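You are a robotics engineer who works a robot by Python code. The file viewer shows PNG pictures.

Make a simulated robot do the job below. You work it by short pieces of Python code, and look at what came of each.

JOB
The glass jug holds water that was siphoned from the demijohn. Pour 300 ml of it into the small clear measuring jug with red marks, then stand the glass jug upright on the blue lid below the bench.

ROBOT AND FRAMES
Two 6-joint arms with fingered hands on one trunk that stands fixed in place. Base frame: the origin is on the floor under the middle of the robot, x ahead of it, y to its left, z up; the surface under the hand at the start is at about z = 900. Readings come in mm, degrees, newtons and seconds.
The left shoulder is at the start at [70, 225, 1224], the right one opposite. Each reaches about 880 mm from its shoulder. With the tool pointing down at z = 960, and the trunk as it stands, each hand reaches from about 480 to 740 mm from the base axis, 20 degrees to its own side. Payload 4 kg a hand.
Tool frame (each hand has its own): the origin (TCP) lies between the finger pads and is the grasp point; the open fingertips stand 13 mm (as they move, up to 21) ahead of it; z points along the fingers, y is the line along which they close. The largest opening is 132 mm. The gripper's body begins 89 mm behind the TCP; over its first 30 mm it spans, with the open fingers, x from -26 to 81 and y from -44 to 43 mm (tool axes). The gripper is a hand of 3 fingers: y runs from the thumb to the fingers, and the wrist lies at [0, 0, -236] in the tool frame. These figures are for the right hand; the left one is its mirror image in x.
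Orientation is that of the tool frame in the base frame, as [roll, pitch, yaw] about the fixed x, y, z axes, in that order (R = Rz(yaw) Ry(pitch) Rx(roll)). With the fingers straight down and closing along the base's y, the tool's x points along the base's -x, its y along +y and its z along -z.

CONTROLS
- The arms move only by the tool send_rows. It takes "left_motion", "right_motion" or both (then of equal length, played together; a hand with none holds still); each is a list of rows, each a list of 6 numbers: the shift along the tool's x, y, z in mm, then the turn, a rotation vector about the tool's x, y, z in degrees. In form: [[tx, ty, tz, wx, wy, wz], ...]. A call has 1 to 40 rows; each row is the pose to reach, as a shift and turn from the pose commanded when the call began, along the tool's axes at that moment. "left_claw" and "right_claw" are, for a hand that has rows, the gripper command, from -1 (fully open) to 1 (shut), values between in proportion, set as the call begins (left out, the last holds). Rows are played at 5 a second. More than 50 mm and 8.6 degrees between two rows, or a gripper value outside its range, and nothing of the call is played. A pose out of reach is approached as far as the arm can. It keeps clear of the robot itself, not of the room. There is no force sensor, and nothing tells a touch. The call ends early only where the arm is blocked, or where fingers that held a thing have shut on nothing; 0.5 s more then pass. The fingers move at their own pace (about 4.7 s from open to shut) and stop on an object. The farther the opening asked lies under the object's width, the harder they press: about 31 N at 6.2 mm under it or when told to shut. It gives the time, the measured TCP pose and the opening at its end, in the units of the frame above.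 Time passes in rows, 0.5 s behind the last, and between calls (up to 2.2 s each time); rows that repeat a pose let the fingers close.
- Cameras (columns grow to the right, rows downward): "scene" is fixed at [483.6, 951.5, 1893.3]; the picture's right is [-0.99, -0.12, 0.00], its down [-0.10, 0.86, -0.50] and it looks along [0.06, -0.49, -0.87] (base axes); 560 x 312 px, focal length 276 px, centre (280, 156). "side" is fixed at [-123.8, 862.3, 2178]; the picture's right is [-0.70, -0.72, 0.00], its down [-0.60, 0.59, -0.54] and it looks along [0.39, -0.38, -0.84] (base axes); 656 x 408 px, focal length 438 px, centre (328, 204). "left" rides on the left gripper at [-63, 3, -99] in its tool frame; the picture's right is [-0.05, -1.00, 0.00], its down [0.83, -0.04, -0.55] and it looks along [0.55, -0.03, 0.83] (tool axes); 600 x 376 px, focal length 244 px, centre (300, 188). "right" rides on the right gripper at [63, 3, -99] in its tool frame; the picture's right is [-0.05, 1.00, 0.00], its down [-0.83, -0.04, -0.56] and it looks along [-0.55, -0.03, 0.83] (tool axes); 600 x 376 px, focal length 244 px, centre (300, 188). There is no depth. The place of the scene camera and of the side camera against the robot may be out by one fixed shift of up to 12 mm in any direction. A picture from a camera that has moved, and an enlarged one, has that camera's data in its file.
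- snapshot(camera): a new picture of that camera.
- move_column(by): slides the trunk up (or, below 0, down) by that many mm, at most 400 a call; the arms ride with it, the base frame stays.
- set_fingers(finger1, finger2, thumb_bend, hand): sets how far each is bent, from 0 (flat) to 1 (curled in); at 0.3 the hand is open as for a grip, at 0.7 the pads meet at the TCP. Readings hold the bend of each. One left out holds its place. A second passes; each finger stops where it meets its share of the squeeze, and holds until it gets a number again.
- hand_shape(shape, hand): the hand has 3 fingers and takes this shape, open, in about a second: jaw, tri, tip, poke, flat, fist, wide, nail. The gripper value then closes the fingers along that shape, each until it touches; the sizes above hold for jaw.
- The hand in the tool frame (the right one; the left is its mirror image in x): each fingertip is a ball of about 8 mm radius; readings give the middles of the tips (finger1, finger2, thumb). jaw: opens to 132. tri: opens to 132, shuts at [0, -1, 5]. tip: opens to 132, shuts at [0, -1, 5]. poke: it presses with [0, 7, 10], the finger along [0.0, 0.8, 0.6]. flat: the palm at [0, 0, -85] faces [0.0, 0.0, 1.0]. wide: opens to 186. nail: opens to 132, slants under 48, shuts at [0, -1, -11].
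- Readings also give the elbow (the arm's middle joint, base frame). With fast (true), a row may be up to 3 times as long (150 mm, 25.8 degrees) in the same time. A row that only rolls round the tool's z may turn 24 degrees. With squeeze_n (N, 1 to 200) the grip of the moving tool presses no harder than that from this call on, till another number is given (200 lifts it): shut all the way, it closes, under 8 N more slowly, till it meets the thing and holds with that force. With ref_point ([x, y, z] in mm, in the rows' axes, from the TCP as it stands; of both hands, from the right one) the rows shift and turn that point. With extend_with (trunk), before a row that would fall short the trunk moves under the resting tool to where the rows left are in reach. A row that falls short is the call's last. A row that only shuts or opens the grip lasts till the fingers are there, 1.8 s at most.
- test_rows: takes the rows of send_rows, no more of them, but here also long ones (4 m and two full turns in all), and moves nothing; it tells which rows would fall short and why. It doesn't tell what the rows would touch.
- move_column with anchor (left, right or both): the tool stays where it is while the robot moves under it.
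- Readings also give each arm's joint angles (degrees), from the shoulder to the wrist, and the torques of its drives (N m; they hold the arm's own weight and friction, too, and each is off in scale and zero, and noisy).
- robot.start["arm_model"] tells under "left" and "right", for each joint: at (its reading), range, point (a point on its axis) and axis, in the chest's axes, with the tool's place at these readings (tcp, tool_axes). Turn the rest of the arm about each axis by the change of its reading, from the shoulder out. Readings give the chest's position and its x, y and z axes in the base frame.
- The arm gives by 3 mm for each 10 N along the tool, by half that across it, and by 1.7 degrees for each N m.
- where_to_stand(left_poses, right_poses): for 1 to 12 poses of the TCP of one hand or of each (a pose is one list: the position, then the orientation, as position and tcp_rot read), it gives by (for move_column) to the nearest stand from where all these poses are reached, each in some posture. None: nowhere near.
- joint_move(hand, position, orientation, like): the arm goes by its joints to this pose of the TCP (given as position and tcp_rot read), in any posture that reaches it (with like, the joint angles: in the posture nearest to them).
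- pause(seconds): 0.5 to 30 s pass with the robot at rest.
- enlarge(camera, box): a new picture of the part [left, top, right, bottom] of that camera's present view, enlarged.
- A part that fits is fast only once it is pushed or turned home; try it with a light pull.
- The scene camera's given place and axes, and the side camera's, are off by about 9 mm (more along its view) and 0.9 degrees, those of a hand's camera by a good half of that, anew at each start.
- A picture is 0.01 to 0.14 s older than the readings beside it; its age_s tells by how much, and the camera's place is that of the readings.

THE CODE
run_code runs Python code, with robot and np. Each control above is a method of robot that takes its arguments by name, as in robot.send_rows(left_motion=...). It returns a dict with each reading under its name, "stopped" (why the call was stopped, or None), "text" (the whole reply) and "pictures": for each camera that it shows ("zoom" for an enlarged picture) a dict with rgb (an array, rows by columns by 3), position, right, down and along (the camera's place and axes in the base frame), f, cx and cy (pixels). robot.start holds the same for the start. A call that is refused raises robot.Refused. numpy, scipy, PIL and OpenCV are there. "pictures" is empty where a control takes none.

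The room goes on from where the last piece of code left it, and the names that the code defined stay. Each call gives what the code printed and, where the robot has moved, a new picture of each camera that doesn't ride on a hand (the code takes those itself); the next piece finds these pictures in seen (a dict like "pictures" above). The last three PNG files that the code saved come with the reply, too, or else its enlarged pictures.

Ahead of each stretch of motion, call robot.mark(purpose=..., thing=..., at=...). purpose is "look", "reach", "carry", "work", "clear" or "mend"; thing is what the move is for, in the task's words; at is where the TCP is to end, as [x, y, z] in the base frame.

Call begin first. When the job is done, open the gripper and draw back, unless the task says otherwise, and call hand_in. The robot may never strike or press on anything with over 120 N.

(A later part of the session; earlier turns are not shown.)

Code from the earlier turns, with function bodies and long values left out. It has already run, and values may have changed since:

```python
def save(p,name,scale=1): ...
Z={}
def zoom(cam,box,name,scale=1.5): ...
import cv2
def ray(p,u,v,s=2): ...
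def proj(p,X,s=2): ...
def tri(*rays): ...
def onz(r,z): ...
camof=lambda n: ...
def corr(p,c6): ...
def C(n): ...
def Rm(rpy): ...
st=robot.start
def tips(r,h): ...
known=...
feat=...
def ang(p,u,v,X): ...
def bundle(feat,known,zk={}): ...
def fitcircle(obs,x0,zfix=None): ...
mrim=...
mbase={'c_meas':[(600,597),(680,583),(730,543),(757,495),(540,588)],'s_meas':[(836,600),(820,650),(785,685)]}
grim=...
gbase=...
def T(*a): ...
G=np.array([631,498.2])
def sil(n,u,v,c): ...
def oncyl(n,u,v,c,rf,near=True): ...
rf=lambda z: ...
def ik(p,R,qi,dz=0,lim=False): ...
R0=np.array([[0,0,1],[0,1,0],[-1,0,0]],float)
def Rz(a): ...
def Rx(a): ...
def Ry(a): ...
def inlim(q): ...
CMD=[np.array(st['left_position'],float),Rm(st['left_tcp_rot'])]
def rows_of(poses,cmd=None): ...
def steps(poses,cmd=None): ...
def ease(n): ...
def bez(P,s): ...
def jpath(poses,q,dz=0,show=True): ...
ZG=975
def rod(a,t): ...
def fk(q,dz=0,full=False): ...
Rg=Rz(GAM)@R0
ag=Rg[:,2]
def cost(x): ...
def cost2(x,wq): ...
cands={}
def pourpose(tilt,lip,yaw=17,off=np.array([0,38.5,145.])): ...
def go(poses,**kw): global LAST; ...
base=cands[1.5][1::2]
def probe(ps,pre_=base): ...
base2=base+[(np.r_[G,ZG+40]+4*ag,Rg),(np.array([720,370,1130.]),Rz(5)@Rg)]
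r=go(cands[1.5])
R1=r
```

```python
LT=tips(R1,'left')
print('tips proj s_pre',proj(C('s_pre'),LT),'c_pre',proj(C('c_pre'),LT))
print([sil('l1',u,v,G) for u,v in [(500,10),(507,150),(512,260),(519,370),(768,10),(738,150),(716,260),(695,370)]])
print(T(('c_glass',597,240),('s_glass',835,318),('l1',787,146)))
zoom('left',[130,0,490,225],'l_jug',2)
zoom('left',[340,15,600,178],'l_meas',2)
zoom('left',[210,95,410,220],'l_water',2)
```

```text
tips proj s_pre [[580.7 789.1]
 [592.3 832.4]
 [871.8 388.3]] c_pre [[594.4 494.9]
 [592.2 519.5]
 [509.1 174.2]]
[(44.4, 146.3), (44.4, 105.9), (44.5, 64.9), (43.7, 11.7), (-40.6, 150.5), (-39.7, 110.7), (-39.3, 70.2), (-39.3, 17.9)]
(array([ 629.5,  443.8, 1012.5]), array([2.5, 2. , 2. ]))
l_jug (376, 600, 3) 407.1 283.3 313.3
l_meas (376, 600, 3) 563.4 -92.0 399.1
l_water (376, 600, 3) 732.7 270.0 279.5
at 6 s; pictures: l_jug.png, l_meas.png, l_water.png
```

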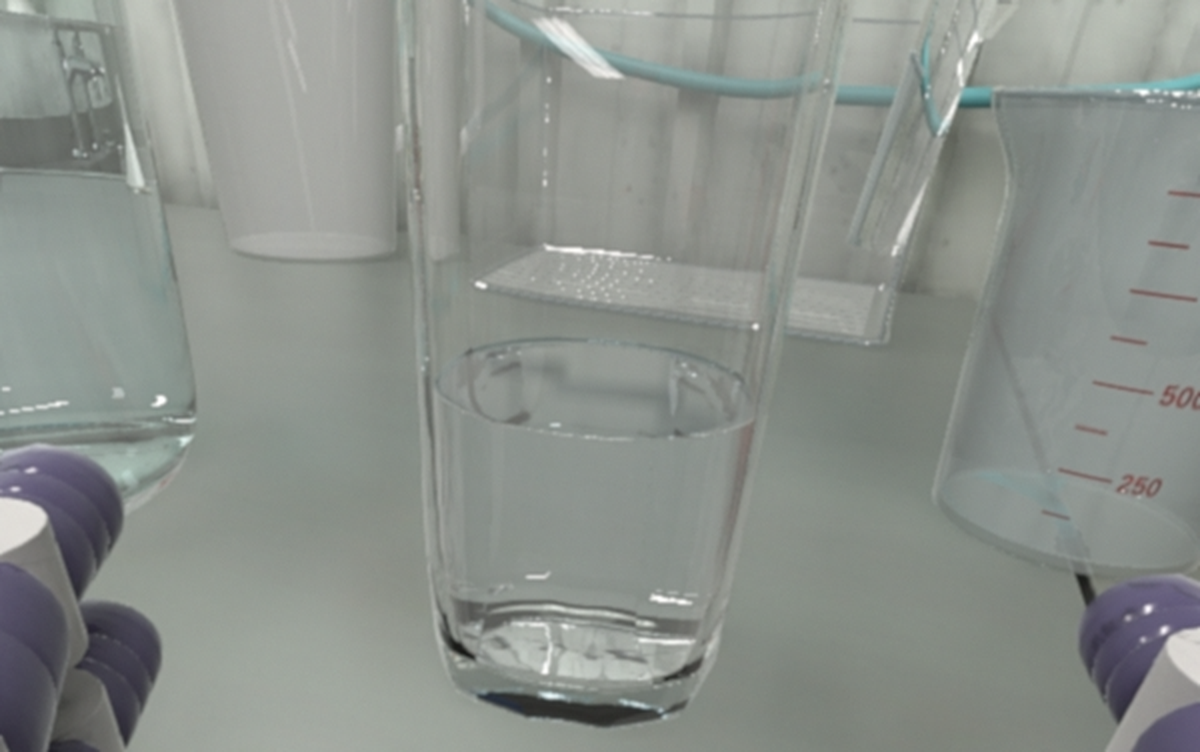

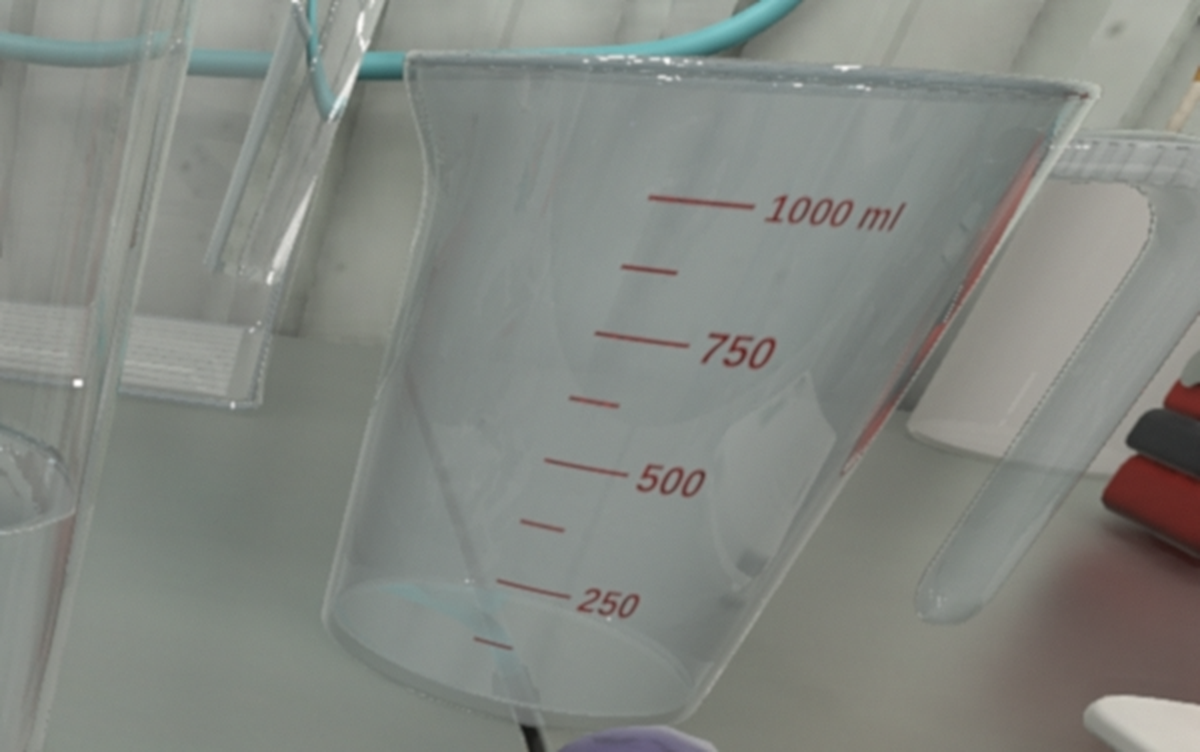

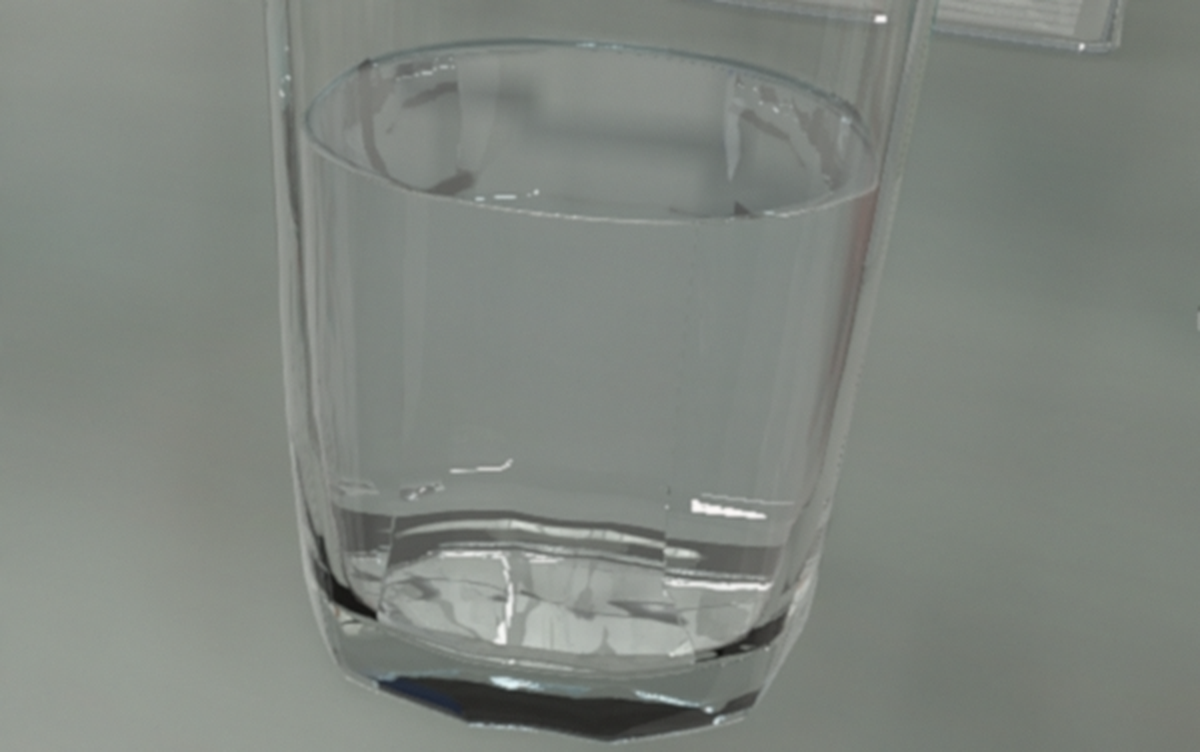

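```python
known2=known+[('s_pre',868,378,LT[2]),('s_pre',578,779,LT[0]),('c_pre',507,168,LT[2]),('c_pre',594,488,LT[0])]
feat2=dict(feat)
feat2.update({'m1000a':[('s_meas',674,476),('l_meas',649,197),('c_meas',699,342)],'m1000b':[('s_meas',732,451),('l_meas',754,207)],
'm250a':[('s_meas',710,648),('l_meas',497,580),('c_meas',728,479)],'m250b':[('s_meas',760,626),('l_meas',570,597)],
'm500a':[('s_meas',698,588),('l_meas',545,460)],'m750a':[('s_meas',686,531),('l_meas',595,333)]})
FX=bundle(feat2,known2,{'seam':(899,4)})
print('mrim',fitcircle(mrim,[770,370,1060,60])[0],'mbase',fitcircle(mbase,[770,370,900,50],900)[0])
print('grim',fitcircle(grim,[630,500,1120,40])[0],'gbase',fitcircle(gbase,[630,500,900,50],900)[0])
print([sil('l1',u,v,G) for u,v in [(500,10),(507,150),(512,260),(519,370),(768,10),(738,150),(716,260),(695,370)]])
```

```text
known s_lh [-0.3 -0.9]
known s_lh [ 0.4 -0.4]
known s_lh [ 0.5 -0.4]
known c_rh [-0.4 -1.4]
known c_rh [ 0.7 -1.4]
known s_rh [-0.3  0.5]
known s_rh [-1.6  0.4]
known s_rh [ 0.3 -1.7]
known l0 [ 1.3 -0.8]
known l0 [-1.  1.]
known l0 [ 0.1 -0. ]
known r0 [-0.8 -0.3]
known r0 [0.8 1.6]
known r0 [ 2.8 -0.8]
known s_pre [0.6 1.3]
known s_pre [0.3 0.8]
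known c_pre [0. 1.]
known c_pre [-0.9  0.8]
d1 [622.2 154.3 918.6] [ 0.1  0.   0.3  0.1 -0.1 -0.1 -0.   0.2]
d2 [598.5 152.5 918.2] [ 0.3 -0.  -0.1 -0.2 -0.3 -0.  -0.   0.1]
d3 [602.9  93.1 917.9] [-0.1  0.  -0.6  0.   1.   0.1  0.  -0.4]
d4 [626.4  94.7 918.4] [-0.6  0.   0.2 -0.3  0.5 -0.4 -0.1 -0.4]
spot [682.6 176.2 917.9] [-0.  -0.1  0.3  0.2 -0.   0.2]
seam [500.6 347.3 900. ] [-0.9  0.3 -0.1 -0.2  0.3  0.2]
estop [217.8 -91.2 274.1] [ 0.1 -0.1 -0.2  0.1  0.1  3.2]
screw [ 221.9 -139.3  264.9] [ 0.  -0.1  0.   0.1]
fender [ 287.7 -259.   149.3] [-0.   0.1 -0.  -0.1]
lid [375.5 727.7 565.3] [ 0.7  0.1  0.3 -0.1 -0.4 -0.5]
hoseend [429.6 754.7 636.2] [-0.2  0.3 -0.1 -1.3]
siphon [ 636.6  748.4 1362.8] [-0.  -0.1 -0.1  0.2]
gsp [ 631.6  537.4 1117.2] [-0.  -0.1 -0.   0.1]
bowl [657.8 -69.7 941.1] [-0.4  0.2  2.5  0.3 -0.4  3.5]
cap1 [ 769.4 -229.8 1159.7] [ 0.   0.1 -0.1  0.3]
cap2 [ 769.5 -359.3 1159. ] [-0.   0.1 -0.1  0.2]
m1000a [ 745.2  370.5 1020.8] [ 0.1 -0.1  0.  -0.  -0.   0.3]
m1000b [ 741.1  353.  1020.8] [ 0. -0. -0. -0.]
m250a [749.7 368.4 936. ] [ 0.2 -0.3 -0.  -0.   0.   0.4]
m250b [745.7 352.8 936.1] [ 0.1 -0.1 -0.1 -0. ]
m500a [748.1 369.1 966.3] [ 0.1 -0.1 -0.1 -0. ]
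m750a [746.6 369.9 994.4] [ 0. -0. -0. -0.]
side [5.51, -7.49, 11.27, -0.23, 0.64, -0.65]
scene [-0.86, -12.77, 37.3, -0.49, -0.35, -0.02]
left [-6.3, -4.31, 6.71, -0.03, -0.37, -0.12]
right [1.38, 0.03, 2.93, 0.04, -0.21, -0.42]
mrim [ 799.7  349.  1043.2   58.5] mbase [798.1 349.5 898.   49.9]
grim [ 630.4  499.1 1119.    34.4] gbase [630.9 498.8 900.   40.5]
[(44.6, 145.9), (44.5, 105.6), (44.6, 64.7), (43.8, 11.5), (-40.2, 150.1), (-39.3, 110.4), (-39.0, 70.1), (-39.0, 17.8)]
at 6 s; pictures: none, as the robot has not moved
```

```python
G=np.array([630.3,499.8]);M=np.array([799.2,349.2])
pts=[(305,125),(370,60),(580,42),(740,68),(850,115),(877,185),(800,213),(680,221),(520,213),(400,188)]
for z in [974,977,980,983]:
    x,f=fitcircle({'l_water':pts},[630,500,z,38],z);print(z,x,np.abs(f).max())
for u,v in [(570,672),(560,680),(607,742),(600,219)]:
    print(oncyl('l_water',u,v,G,lambda z:38+0*z))
robot.mark(purpose='reach',thing='glass jug',at=[634,501,975])
gp=np.r_[G,ZG]+4*ag
p0=CMD[0].copy()
poses=[(p0+(gp-p0)*s,Rg) for s in ease(8)]
r=go(poses,left_claw=-0.68)
zoom('scene',[215,135,315,191],'c_g',2)
Z['l2']=robot.snapshot(camera='left')['pictures']['left'];save(Z['l2'],'l2.png',2)
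zoom('side',[195,160,305,228],'s_g',2)
```

```text
974 [640.5 503.3 974.6  41. ] 1.8136513303045518
977 [631.  500.3 977.3  39. ] 1.7267432885108676
980 [621.4 497.3 980.   37.1] 1.6398862742356073
983 [611.9 494.3 983.6  35.1] 1.5530176631306247
[594.8 486.2 912.4]
[594.3 487.4 910.9]
[597.5 480.7 899.6]
[594.5 487.  977.4]
stopped None t 9.0 pos [630.4, 504.4, 974.3] err [-3.7  3.2 -0.7] roterr [-0.26, -0.3, 0.0] w 109.2
 q [112.6, 44.4, 0.0, 102.4, -21.9, 81.5, 77.7] tq [13.41, -3.55, 0.1, -2.22, -0.32, 0.89, 0.06] chest [23.2, -0.7, 1224.3] tips [[-11.6, 62.9, 5.2], [12.1, 62.9, 4.7], [0.5, -63.3, 3.7]] bend [0.36, 0.36, 0.38]
c_g (312, 560, 3) 1535.2 363.6 117.0
s_g (408, 656, 3) 2611.2 793.2 263.6
at 9 s; pictures: scene, side, c_g.png, l2.png, s_g.png
```

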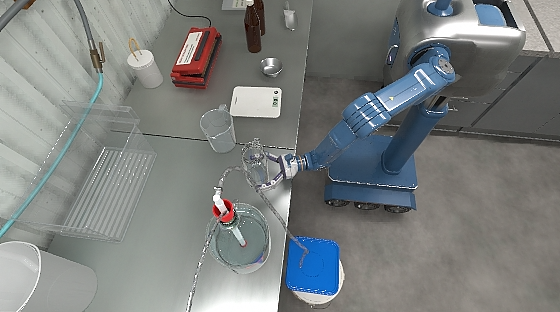

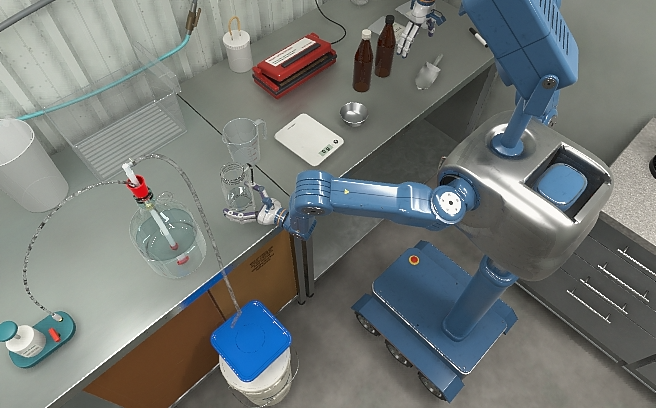

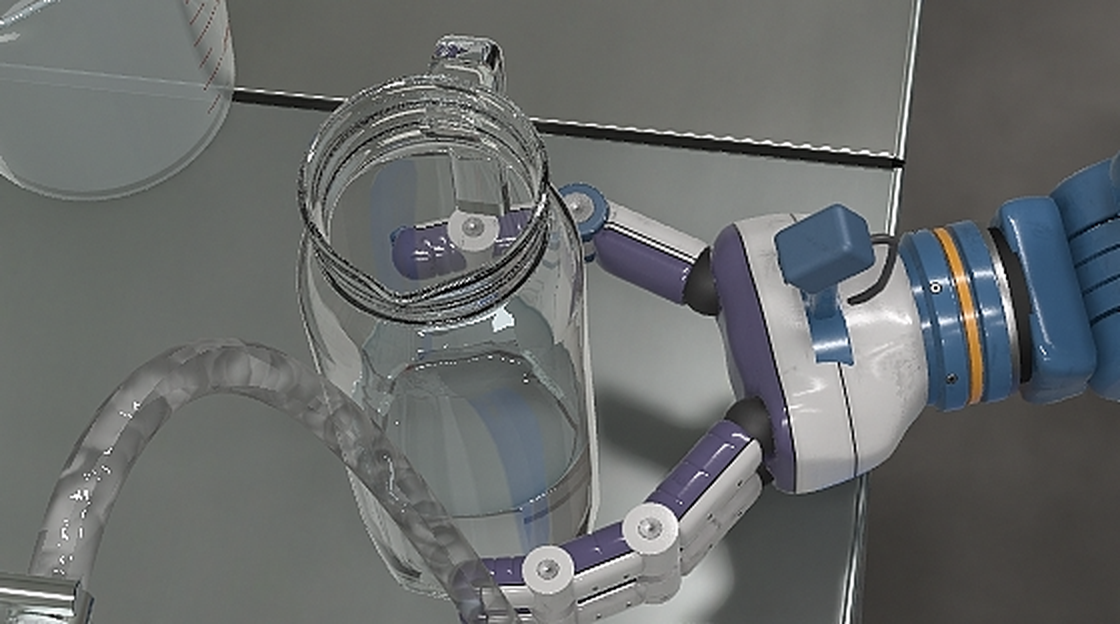

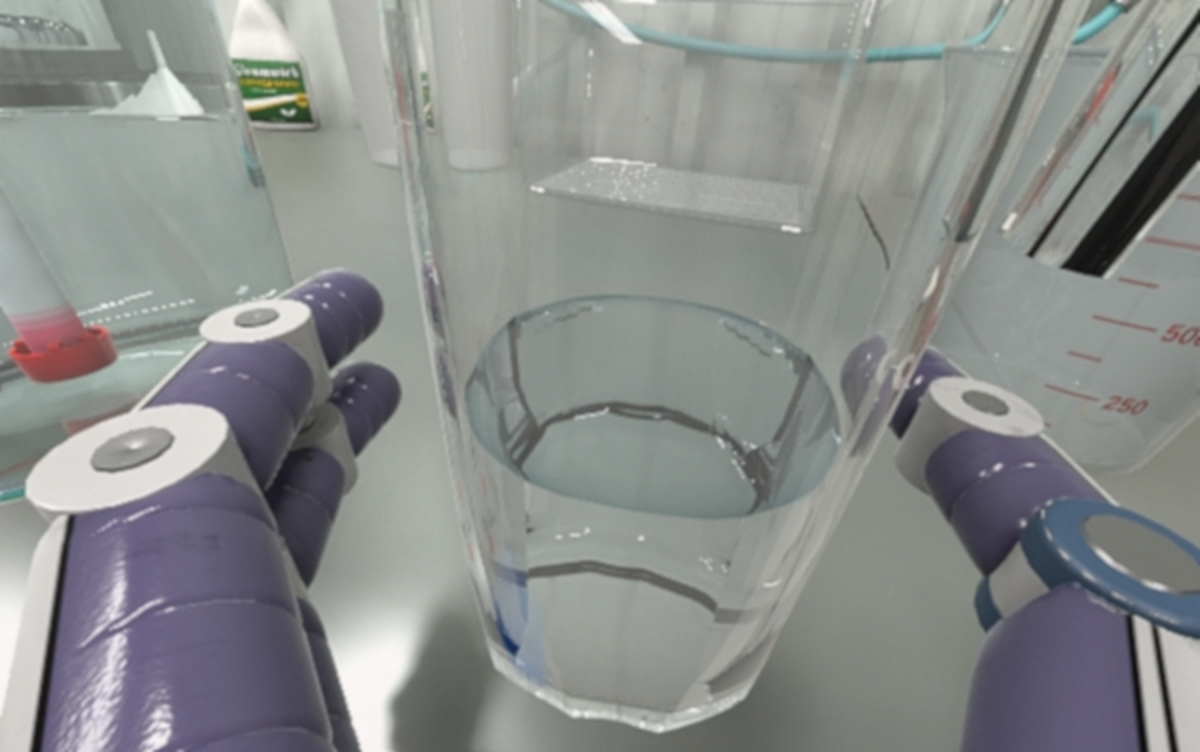

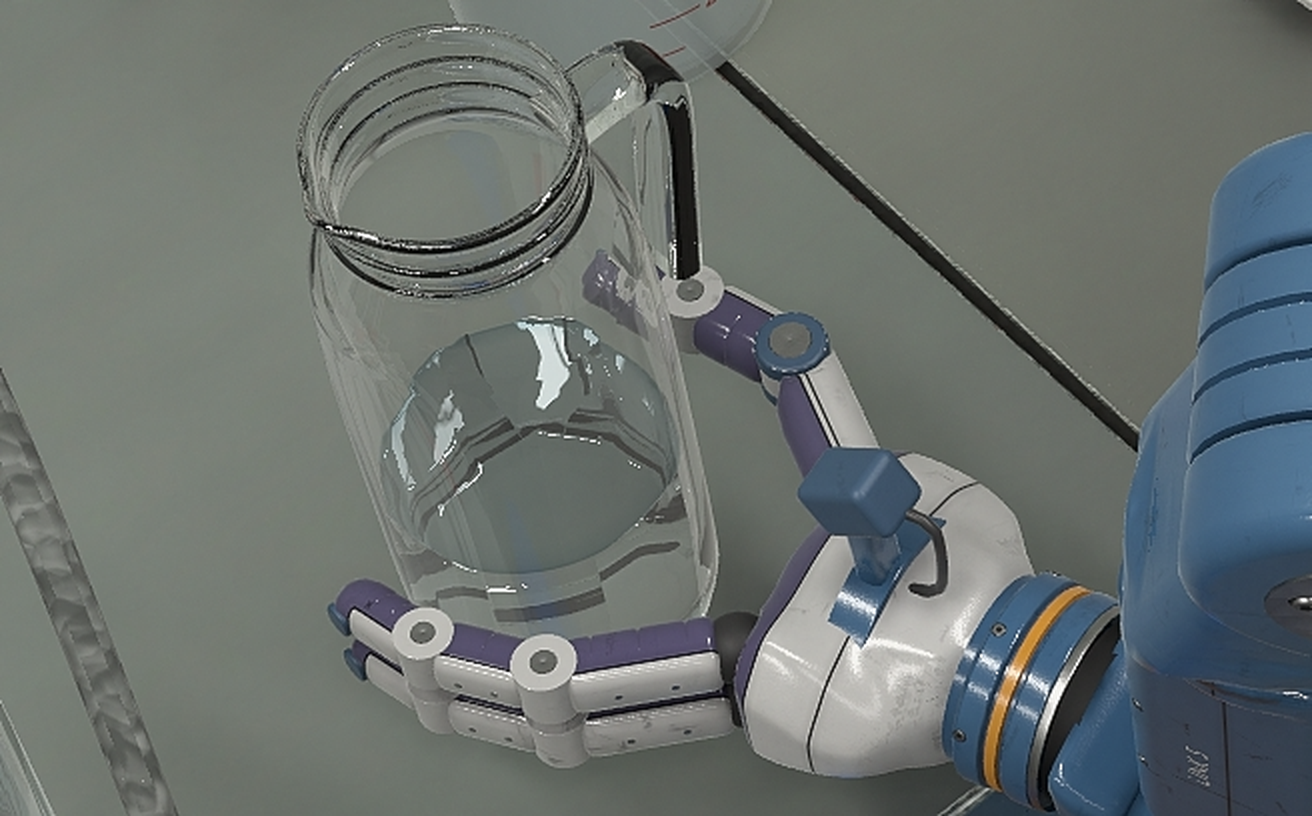

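```python
R2=r
def totool(X,r): return Rm(r['left_tcp_rot']).T@(X-np.array(r['left_position']))
for nm,a,b in [('fDIP',(660,785),(649,458)),('fPIP',(790,796),(724,412)),('tIP',(927,399),(560,155)),('tMP',(1005,477),(644,165))]:
    X,e=T(('s_pre',*a),('c_pre',*b));print('open',nm,totool(X,R1),e)
for nm,a,b in [('fDIP',(422,633),(547,569)),('fPIP',(543,661),(650,528)),('tIP',(689,289),(473,227)),('tMP',(790,341),(579,205)),('fbase',(735,637),(747,420))]:
    X,e=T(('s_g',*a),('c_g',*b));print('now',nm,totool(X,R2),e)
print('jug centre in tool',totool(np.r_[G,975],R2))
print([sil('l2',u,v,G) for u,v in [(380,10),(408,200),(440,400),(478,590),(1062,10),(990,200),(905,400),(810,590)]])
print('cam',Z['l2']['position'],totool(Z['l2']['position'],R2),totool(Z['l1']['position'],R1),totool(Z['l0']['position'],st))
print('handle end',T(('l2',1060,262),('s_glass',835,318)))
```

```text
open fDIP [-21.1  69.5 -17.5] [0.3 0.3]
open fPIP [-22.1  57.9 -49.4] [0.3 0.3]
open tIP [-11.2 -71.1 -17. ] [0.1 0.1]
open tMP [-12.4 -58.1 -48.5] [0.1 0.1]
now fDIP [-19.5  65.2 -15.8] [0.1 0.1]
now fPIP [-21.1  59.3 -49.5] [0.2 0.2]
now tIP [ -7.8 -65.9 -16.2] [0.7 0.7]
now tMP [-12.4 -62.2 -51.8] [0.5 0.5]
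now fbase [-14.5  27.3 -87.8] [0.1 0.1]
jug centre in tool [-0.7 -4.3 -1.7]
[(44.2, 138.3), (44.4, 115.5), (44.3, 78.3), (42.2, 13.9), (-43.2, 142.0), (-44.8, 122.9), (-46.3, 93.1), (-46.2, 42.8)]
cam [ 535.2  472.9 1036.1] [ -62.2    2.6 -100. ] [ -62.     2.9 -100.1] [-61.2   3.8 -97.9]
handle end (array([ 623.5,  444.6, 1015.1]), array([1., 1.]))
at 9 s; pictures: none, as the robot has not moved
```

```python
from scipy.optimize import fsolve
B=np.array([27,-88.]);Ls=[50,33.8,22];k=0.6
def fing(a,b):
    an=np.radians([a,a-b,a-b-k*b]);P_=[B]
    for L,t in zip(Ls,an):P_.append(P_[-1]+L*np.array([np.sin(t),np.cos(t)]))
    return np.array(P_)
def segd(c,a,b):
    t=np.clip((c-a)@(b-a)/((b-a)@(b-a)),0,1);v=a+t*(b-a)-c;return np.linalg.norm(v),np.degrees(np.arctan2(v[1],v[0]))
x=[38,18];SH={}
for ty in np.arange(74,20,-.25):
    x=fsolve(lambda x:fing(*x)[3]-[ty,5],x);SH[ty]=fing(*x)
for ty in [74,63,50,40,30]:print(ty,SH[ty].ravel())
for c in [0,-5,-10,-15,-20,-24,-27,-30,-33,-36]:
    for ty,F in SH.items():
        d=np.array([segd(np.array([0,c]),F[i],F[i+1]) for i in range(3)]);g=d[:,0]-np.array([9.5,9,8.3])-42.5
        if g.min()<0:print(c,'tip y',ty,'gaps',g,'normals',d[:,1]);break
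```

```text
74 [ 27.  -88.   56.9 -47.9  69.3 -16.5  74.    5. ]
63 [ 27.  -88.   59.5 -50.   65.8 -16.8  63.    5. ]
50 [ 27.  -88.   58.4 -49.1  58.5 -15.3  50.    5. ]
40 [ 27.  -88.   55.8 -47.2  51.7 -13.6  40.    5. ]
30 [ 27.  -88.   52.1 -44.7  44.1 -11.9  30.    5. ]
0 tip y 50.5 gaps [24.4  9.3 -0.1] normals [-40.  -14.6   5.7]
-5 tip y 49.75 gaps [21.   7.8 -0.1] normals [-38.8  -9.9  11.4]
-10 tip y 48.5 gaps [17.6  6.3 -0. ] normals [-38.4  -5.   17.2]
-15 tip y 46.5 gaps [14.1  4.8 -0.2] normals [-37.8   0.3  23.3]
-20 tip y 44.0 gaps [10.4  3.3 -0.2] normals [-36.9   4.1  28.7]
-24 tip y 41.75 gaps [ 7.4  2.2 -0.1] normals [-36.    5.7  30.8]
-27 tip y 39.75 gaps [ 5.2  1.3 -0.1] normals [-35.1   7.1  32.5]
-30 tip y 37.5 gaps [ 2.9  0.4 -0.1] normals [-34.1   8.7  34.3]
-33 tip y 36.0 gaps [ 0.8 -0.   0.6] normals [-33.3   9.7  35.5]
-36 tip y 39.75 gaps [-0.   2.4  4.7] normals [-35.1   7.1  32.5]
at 9 s; pictures: none, as the robot has not moved
```

```python
s=robot.snapshot(camera='left');Z['l3']=s['pictures']['left'];print(s.keys(),Z['l3']['position'],Z['l2']['position'])
a=Z['l2']['rgb'].astype(float).mean(2);b=Z['l3']['rgb'].astype(float).mean(2)
print(cv2.phaseCorrelate(a[130:370,220:440],b[130:370,220:440]))
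print(robot.test_rows(left_motion=[[0,0,0,0,0,0]])['text'])
print('cmd tips',CMD[0]+np.array(R2['left_fingertips'])@CMD[1].T,'meas',tips(R2,'left'))
print(fk(np.array(R2['left_joint angles']))[0],R2['left_position'],fk(np.array(R1['left_joint angles']))[0],R1['left_position'])
```

```text
dict_keys(['stopped', 'text', 'taken', 'pictures']) [ 535.2  472.9 1036.1] [ 535.2  472.9 1036.1]
((0.51276900364239, 0.003755726130677317), 0.9224788797488745)
every row is in reach
left fingertips at the last pose, as now bent (base frame): [[615.0, 563.0, 987.0], [616.0, 563.0, 963.0], [658.0, 444.0, 975.0]]
cmd tips [[617.4 562.1 986.6]
 [617.  561.9 962.9]
 [659.2 443.  974.5]] meas [[613.7 565.3 985.5]
 [613.4 565.1 961.8]
 [655.5 446.2 974.2]]
[631.5 502.9 975.3] [630.4, 504.4, 974.3] [531.1 462.1 975.9] [531.5, 463.3, 975.6]
at 9 s; pictures: scene, side
```

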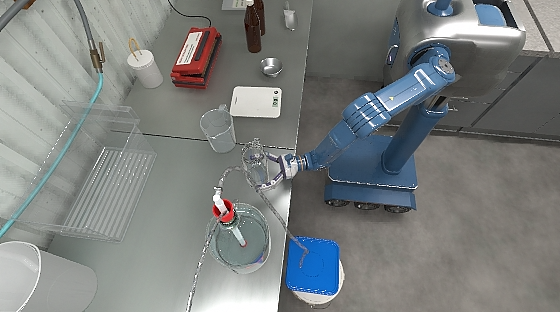

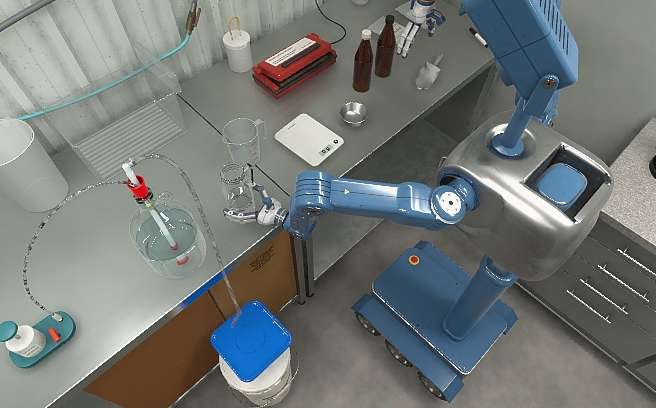

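```python
CMD[0]=CMD[0]+np.array([-1.4,1.0,0.3])
robot.mark(purpose='reach',thing='glass jug',at=[658,510,975])
p0=CMD[0].copy();d=Rg@np.array([0,-4.3,28.3])
r=go([(p0+d*s,Rg) for s in ease(4)],left_claw=-0.5)
c=totool(np.r_[G,975],r);print('jug centre in tool',c)
if abs(c[1])<2.5 and abs(c[2]+30)<3.5:
    r=go([tuple(CMD)]*2,left_claw=1)
R3=r
zoom('scene',[215,135,315,191],'c_g2',2)
Z['l4']=robot.snapshot(camera='left')['pictures']['left'];save(Z['l4'],'l4.png',2)
zoom('side',[195,160,305,228],'s_g2',2)
```

```text
stopped None t 10.1 pos [659.2, 507.8, 974.0] err [-1.5 -0.  -1.3] roterr [-0.26, -0.3, -0.1] w 93.4
 q [110.4, 39.9, 0.0, 96.6, -18.3, 78.3, 81.3] tq [13.98, -3.92, 0.06, -2.81, -0.1, 1.04, 0.08] chest [23.3, -0.8, 1224.3] tips [[-13.0, 55.8, 4.9], [12.3, 56.9, 5.4], [-0.9, -58.6, 4.1]] bend [0.41, 0.41, 0.43]
jug centre in tool [ -1.1   2.3 -29.9]
stopped None t 12.6 pos [659.7, 507.7, 973.9] err [-1.  -0.1 -1.4] roterr [-0.21, -0.22, -0.1] w 55.2
 q [110.4, 39.9, 0.0, 96.6, -18.2, 78.3, 81.3] tq [13.43, -3.45, -0.07, -2.73, 0.1, 1.1, 0.09] chest [23.5, -0.8, 1224.3] tips [[-12.5, 34.0, 3.7], [11.7, 34.1, 3.7], [-0.2, -35.7, 2.4]] bend [0.54, 0.54, 0.51]
c_g2 (312, 560, 3) 1535.2 363.6 117.0
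s_g2 (408, 656, 3) 2611.2 793.2 263.6
at 13 s; pictures: scene, side, c_g2.png, l4.png, s_g2.png
```

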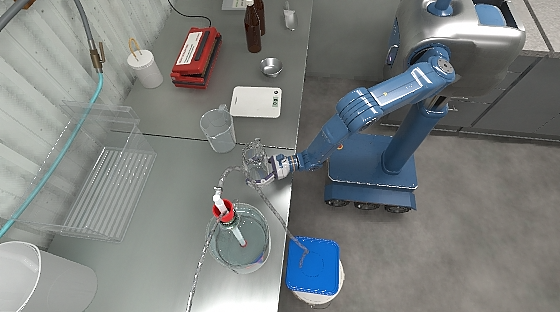

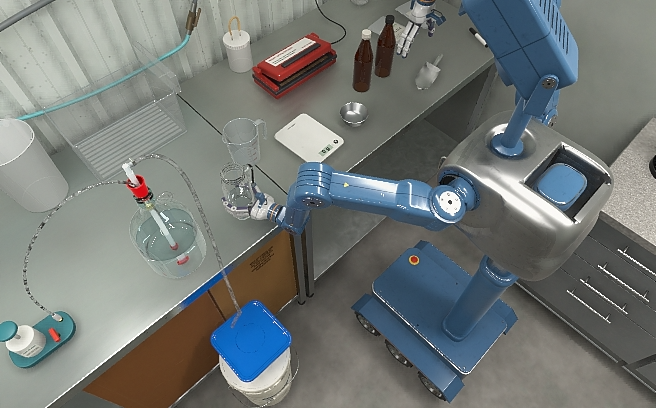

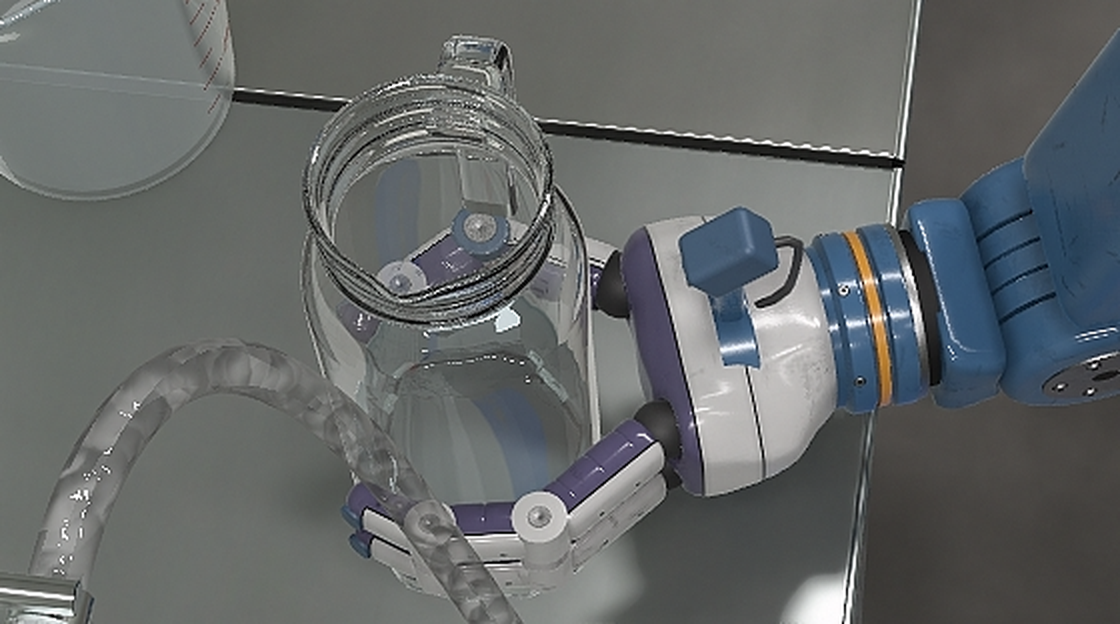

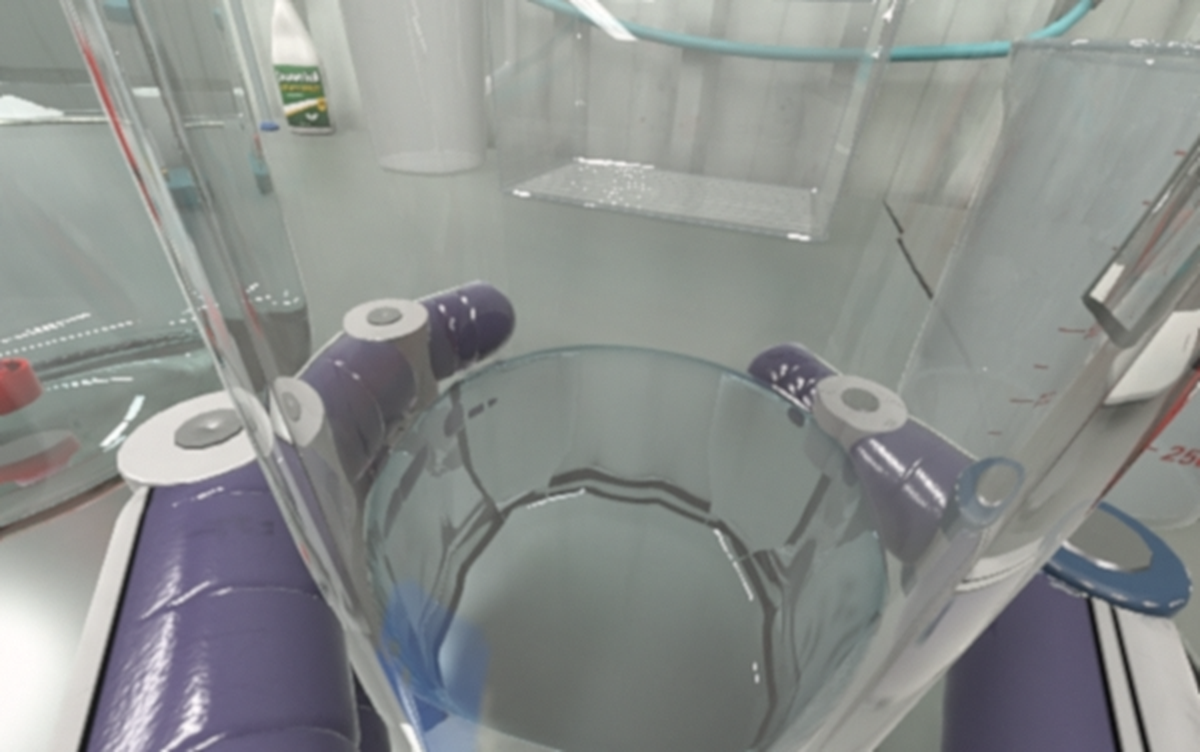

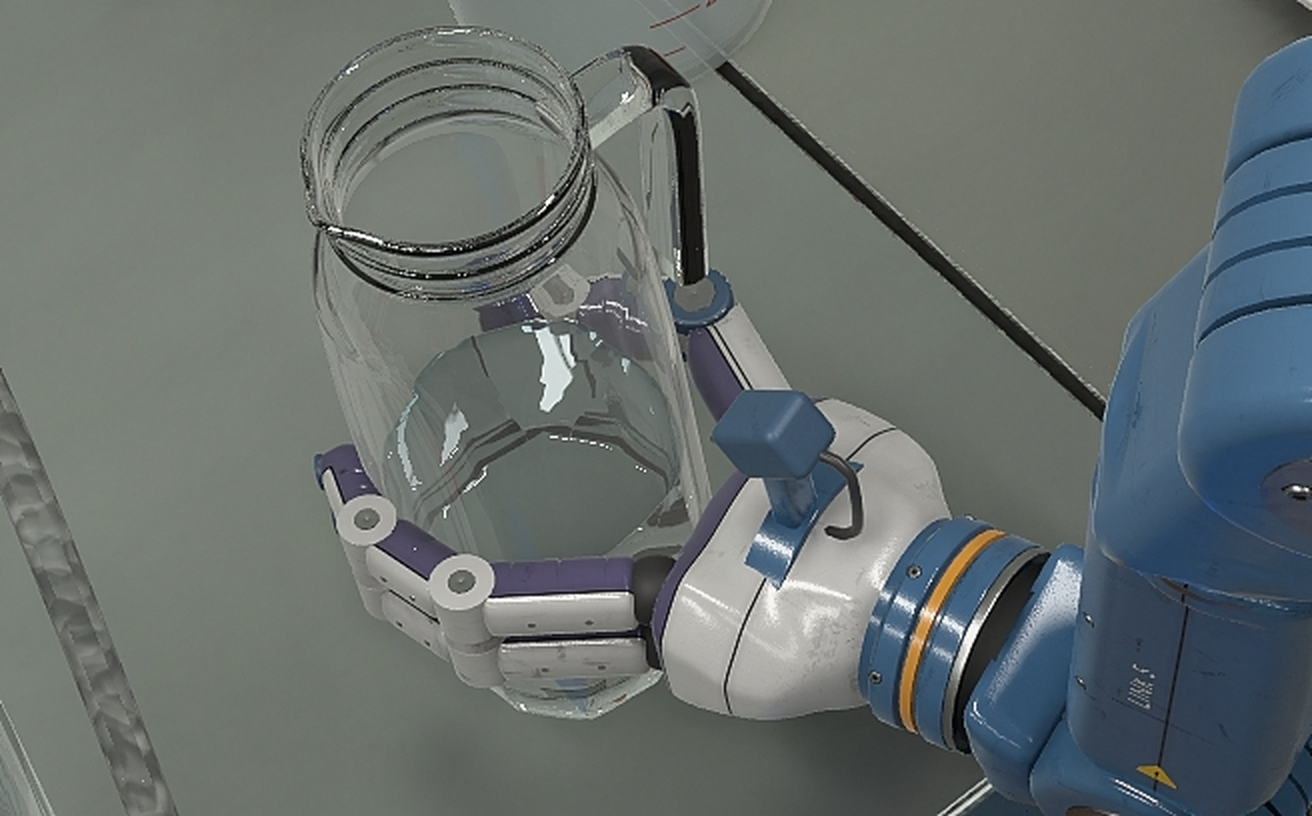

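```python
zz=np.arange(7,220,1.)+.5
rin=np.interp(zz,[7,77,160,174,182,190,205,220],[37.3,39,40.8,39.5,35.5,31.5,31.5,32.5])
def vol(tilt,head=0,lipr=36.5):
    t=np.radians(tilt) # height = z cos - y sin
    h=220*np.cos(t)-lipr*np.sin(t)
    sp=np.where(zz>200,np.interp(zz,[200,220],[31.5,lipr]),rin)
    h=max(h,(zz*np.cos(t)-sp*np.sin(t))[zz>185].max())+head
    y0=(zz*np.cos(t)-h)/np.sin(t);u=np.clip(y0/rin,-1,1)
    return float((rin**2*(np.arccos(u)-u*np.sqrt(1-u*u))).sum()/1000)
print('V0',(np.pi*rin[zz<77.4]**2).sum()/1000)
print([(t,round(vol(t))) for t in range(60,112,2)])
Gn=np.array([628.5,499.8]);TCPg=np.array(R3['left_position'])
OFFC=np.r_[Gn,TCPg[2]]-TCPg;OFF=np.array([629.8,537.6,1118.3])-TCPg
print(OFFC,OFF)
# jug surface points relative to TCP (jug frame)
an=np.radians(np.arange(0,360,20))
JP=np.array([[Gn[0]+r_*np.cos(a),Gn[1]+r_*np.sin(a),900+z] for z,r_ in [(0,41),(20,42),(40,42),(60,42.5),(80,43),(100,43),(120,43.5),(140,43.5),(160,43.5),(176,42),(190,35),(205,35),(220,36)] for a in an]+[[Gn[0],Gn[1]+39,1119],[Gn[0],Gn[1],900]])-TCPg
HP=np.array([[x,y,z] for x in(-24,24) for y,z in[(43,10),(58,-14),(66,-47),(45,-90),(-43,10),(-58,-14),(-68,-47),(-45,-90),(40,-140),(-40,-140)]])@Rg.T
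JH=np.r_[JP,HP]
def clear_m(p,R):
    X=p+JH@(R@Rg.T).T
    dr=np.linalg.norm(X[:,:2]-M,axis=1)-60.5;dzz=X[:,2]-1047
    d1=np.where((dr>0)&(dzz>0),np.hypot(dr,dzz),np.maximum(dr,dzz))
    d2=np.linalg.norm(np.maximum(0,np.abs(X-[799,337,970])-[12,86,75]),axis=1)
    return min(d1.min(),d2.min())
YAW=16;DIRP=Rz(YAW)@np.array([0,1.,0])
def lipat(back,z): return np.r_[M,z]-back*DIRP
for tilt,z in [(60,1110),(65,1098),(70,1088),(75,1080),(80,1074),(85,1069),(90,1066),(100,1064),(110,1064)]:
    ps=pourpose(tilt,lipat(28,z),YAW,OFF);print(tilt,z,ps[0],round(clear_m(*ps),1),ik(*ps,[120,-5,0,80,50,40,80+tilt*.6])[0])
```

```text
V0 320.11707557842743
[(60, 701), (62, 675), (64, 645), (66, 611), (68, 572), (70, 526), (72, 471), (74, 412), (76, 352), (78, 301), (80, 250), (82, 202), (84, 156), (86, 114), (88, 75), (90, 43), (92, 21), (94, 12), (96, 8), (98, 6), (100, 5), (102, 4), (104, 4), (106, 4), (108, 5), (110, 5)]
[-31.2  -7.9   0. ] [-29.9  29.9 144.4]
60 1110 [ 874.2  195.9 1063.7] 18.6 [109.5 -13.8   0.   53.4  75.5  37.   95. ]
65 1098 [ 875.2  192.6 1064.1] 16.6 [110.3 -13.6   0.   54.3  74.8  35.1 100.3]
70 1088 [ 875.9  190.3 1066.7] 13.6 [111.4 -13.3   0.   55.5  73.6  33.1 106.1]
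75 1080 [ 876.2  189.  1071.5] 12.9 [112.8 -12.9   0.   57.1  71.8  31.1 112.3]
80 1074 [ 876.3  188.8 1078.4] 14.1 [114.4 -12.3   0.   58.9  69.5  29.  119. ]
85 1069 [ 876.   189.7 1086.2] 14.3 [116.2 -11.7   0.   60.8  66.3  27.1 126.4]
90 1066 [ 875.5  191.7 1095.9] 16.3 [118.1 -10.9   0.   62.8  62.4  25.2 134.3]
100 1064 [ 873.4  198.8 1118.5] 15.7 [122.   -8.8   0.   66.7  51.9  21.9 152.2]
110 1064 [ 870.2  209.9 1141.5] 15.6 [125.6  -6.1   0.   70.4  37.6  19.9 173.2]
at 13 s; pictures: none, as the robot has not moved
```

```python
end=pourpose(66,lipat(30,1099),YAW,OFF)
p0=CMD[0].copy()
def sm(x): x=np.clip(x,0,1);return 3*x*x-2*x**3
def carry(s):
    p=bez([p0,p0+[0,0,110],[700,330,1135],[800,210,1125],end[0]],s)
    tilt=66*sm((s-.35)/.72)/sm(.65/.72);yaw=YAW*sm((s-.5)/.5)
    return p,Rz(yaw)@Rx(-tilt)@Rg
poses=[carry(s) for s in ease(28)]
q=np.array(R3['left_joint angles'])
for p,R in poses:
    q,e=ik(p,R,q);X=p+JH@(R@Rg.T).T
    print(p,q,round(clear_m(p,R)),'low',X[:,2].min().round(),'xmax',X[:,0].max().round())
print(steps(poses).max(0));print(robot.test_rows(left_motion=rows_of(poses))['text'])
carry_poses=poses
zoom('right',[500,150,600,213],'r_empty',2)
zoom('side',[240,30,350,98],'s_sealer',2)
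zoom('scene',[150,20,270,100],'c_sealer',2)
```

```text
[660.8 507.7 980.4] [111.8  40.6   0.   97.3 -18.7  77.5  80.1] 104 low 907.0 xmax 685.0
[660.9 506.9 987.7] [113.4  41.3   0.   98.3 -19.   76.9  79.1] 104 low 914.0 xmax 685.0
[661.3 505.2 996.7] [115.4  42.1   0.   99.6 -19.2  76.3  77.8] 102 low 923.0 xmax 685.0
[ 662.2  501.9 1007.1] [117.6  42.7   0.  101.1 -19.2  75.7  76.3] 100 low 933.0 xmax 686.0
[ 663.6  496.6 1018.5] [119.9  42.9   0.  102.7 -18.7  75.1  74.8] 96 low 945.0 xmax 688.0
[ 665.7  488.9 1030.5] [122.1  42.5   0.  104.4 -17.6  74.7  73.4] 90 low 957.0 xmax 690.0
[ 668.7  478.6 1042.7] [124.2  41.4   0.  106.1 -15.9  74.6  72.4] 80 low 969.0 xmax 693.0
[ 672.8  465.7 1054.7] [125.9  39.2   0.  107.7 -13.4  74.7  71.9] 69 low 981.0 xmax 697.0
[ 678.1  450.2 1066.1] [127.2  36.    0.  109.  -10.1  75.   72.1] 56 low 992.0 xmax 702.0
[ 684.6  432.4 1076.7] [128.2  31.8   0.  109.9  -6.2  75.3  73. ] 41 low 1003.0 xmax 709.0
[ 692.5  412.7 1086.1] [128.7  26.7   0.  110.3  -1.7  75.3  74.5] 30 low 1012.0 xmax 717.0
[ 701.7  391.4 1094.2] [129.3  21.1   0.  110.2   3.2  74.3  77.2] 27 low 1020.0 xmax 726.0
[ 712.1  369.3 1100.8] [129.9  15.4   0.  109.6   8.4  72.1  81.3] 16 low 1025.0 xmax 736.0
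[ 723.7  346.8 1105.9] [130.5   9.8   0.  108.3  13.4  68.5  86.4] 8 low 1028.0 xmax 748.0
[ 736.3  324.6 1109.3] [130.9   4.4   0.  106.2  18.7  64.   91.8] 5 low 1030.0 xmax 761.0
[ 749.7  303.3 1111. ] [131.1  -0.7   0.  103.2  24.7  58.9  97. ] 9 low 1031.0 xmax 775.0
[ 763.5  283.2 1111.2] [130.7  -5.1   0.   99.4  31.1  53.6 101.3] 13 low 1031.0 xmax 790.0
[ 777.7  264.9 1110. ] [129.9  -8.5   0.   95.   37.8  48.8 104.2] 11 low 1030.0 xmax 806.0
[ 791.7  248.6 1107.5] [128.5 -11.    0.   90.   44.6  44.7 105.9] 15 low 1029.0 xmax 821.0
[ 805.4  234.5 1103.9] [126.7 -12.6   0.   84.8  51.1  41.6 106.5] 12 low 1028.0 xmax 836.0
[ 818.5  222.6 1099.4] [124.5 -13.7   0.   79.6  57.   39.3 106.3] 20 low 1026.0 xmax 850.0
[ 830.8  213.  1094.3] [122.1 -14.2   0.   74.6  62.2  37.9 105.6] 24 low 1024.0 xmax 863.0
[ 841.9  205.4 1089. ] [119.7 -14.4   0.   69.8  66.3  36.9 104.8] 17 low 1022.0 xmax 875.0
[ 851.8  199.8 1083.6] [117.3 -14.4   0.   65.5  69.5  36.2 103.9] 17 low 1019.0 xmax 885.0
[ 860.2  195.7 1078.5] [115.2 -14.3   0.   61.7  71.9  35.7 103. ] 22 low 1016.0 xmax 894.0
[ 867.1  192.9 1074. ] [113.3 -14.1   0.   58.5  73.6  35.2 102.1] 23 low 1013.0 xmax 901.0
[ 872.3  191.1 1070.2] [111.8 -13.9   0.   56.   74.7  34.9 101.3] 21 low 1010.0 xmax 906.0
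[ 875.9  190.1 1067.6] [110.7 -13.7   0.   54.3  75.4  34.6 100.7] 19 low 1008.0 xmax 909.0
[25.8  6.8]
every row is in reach
left fingertips at the last pose, as now bent (base frame): [[861.0, 212.0, 1042.0], [867.0, 191.0, 1033.0], [893.0, 181.0, 1098.0]]
r_empty (376, 600, 3) 1457.7 -1190.5 226.8
s_sealer (408, 656, 3) 2611.2 524.8 1038.9
c_sealer (312, 560, 3) 1074.6 553.0 530.4
at 13 s; pictures: scene, side, r_empty.png, s_sealer.png, c_sealer.png
```

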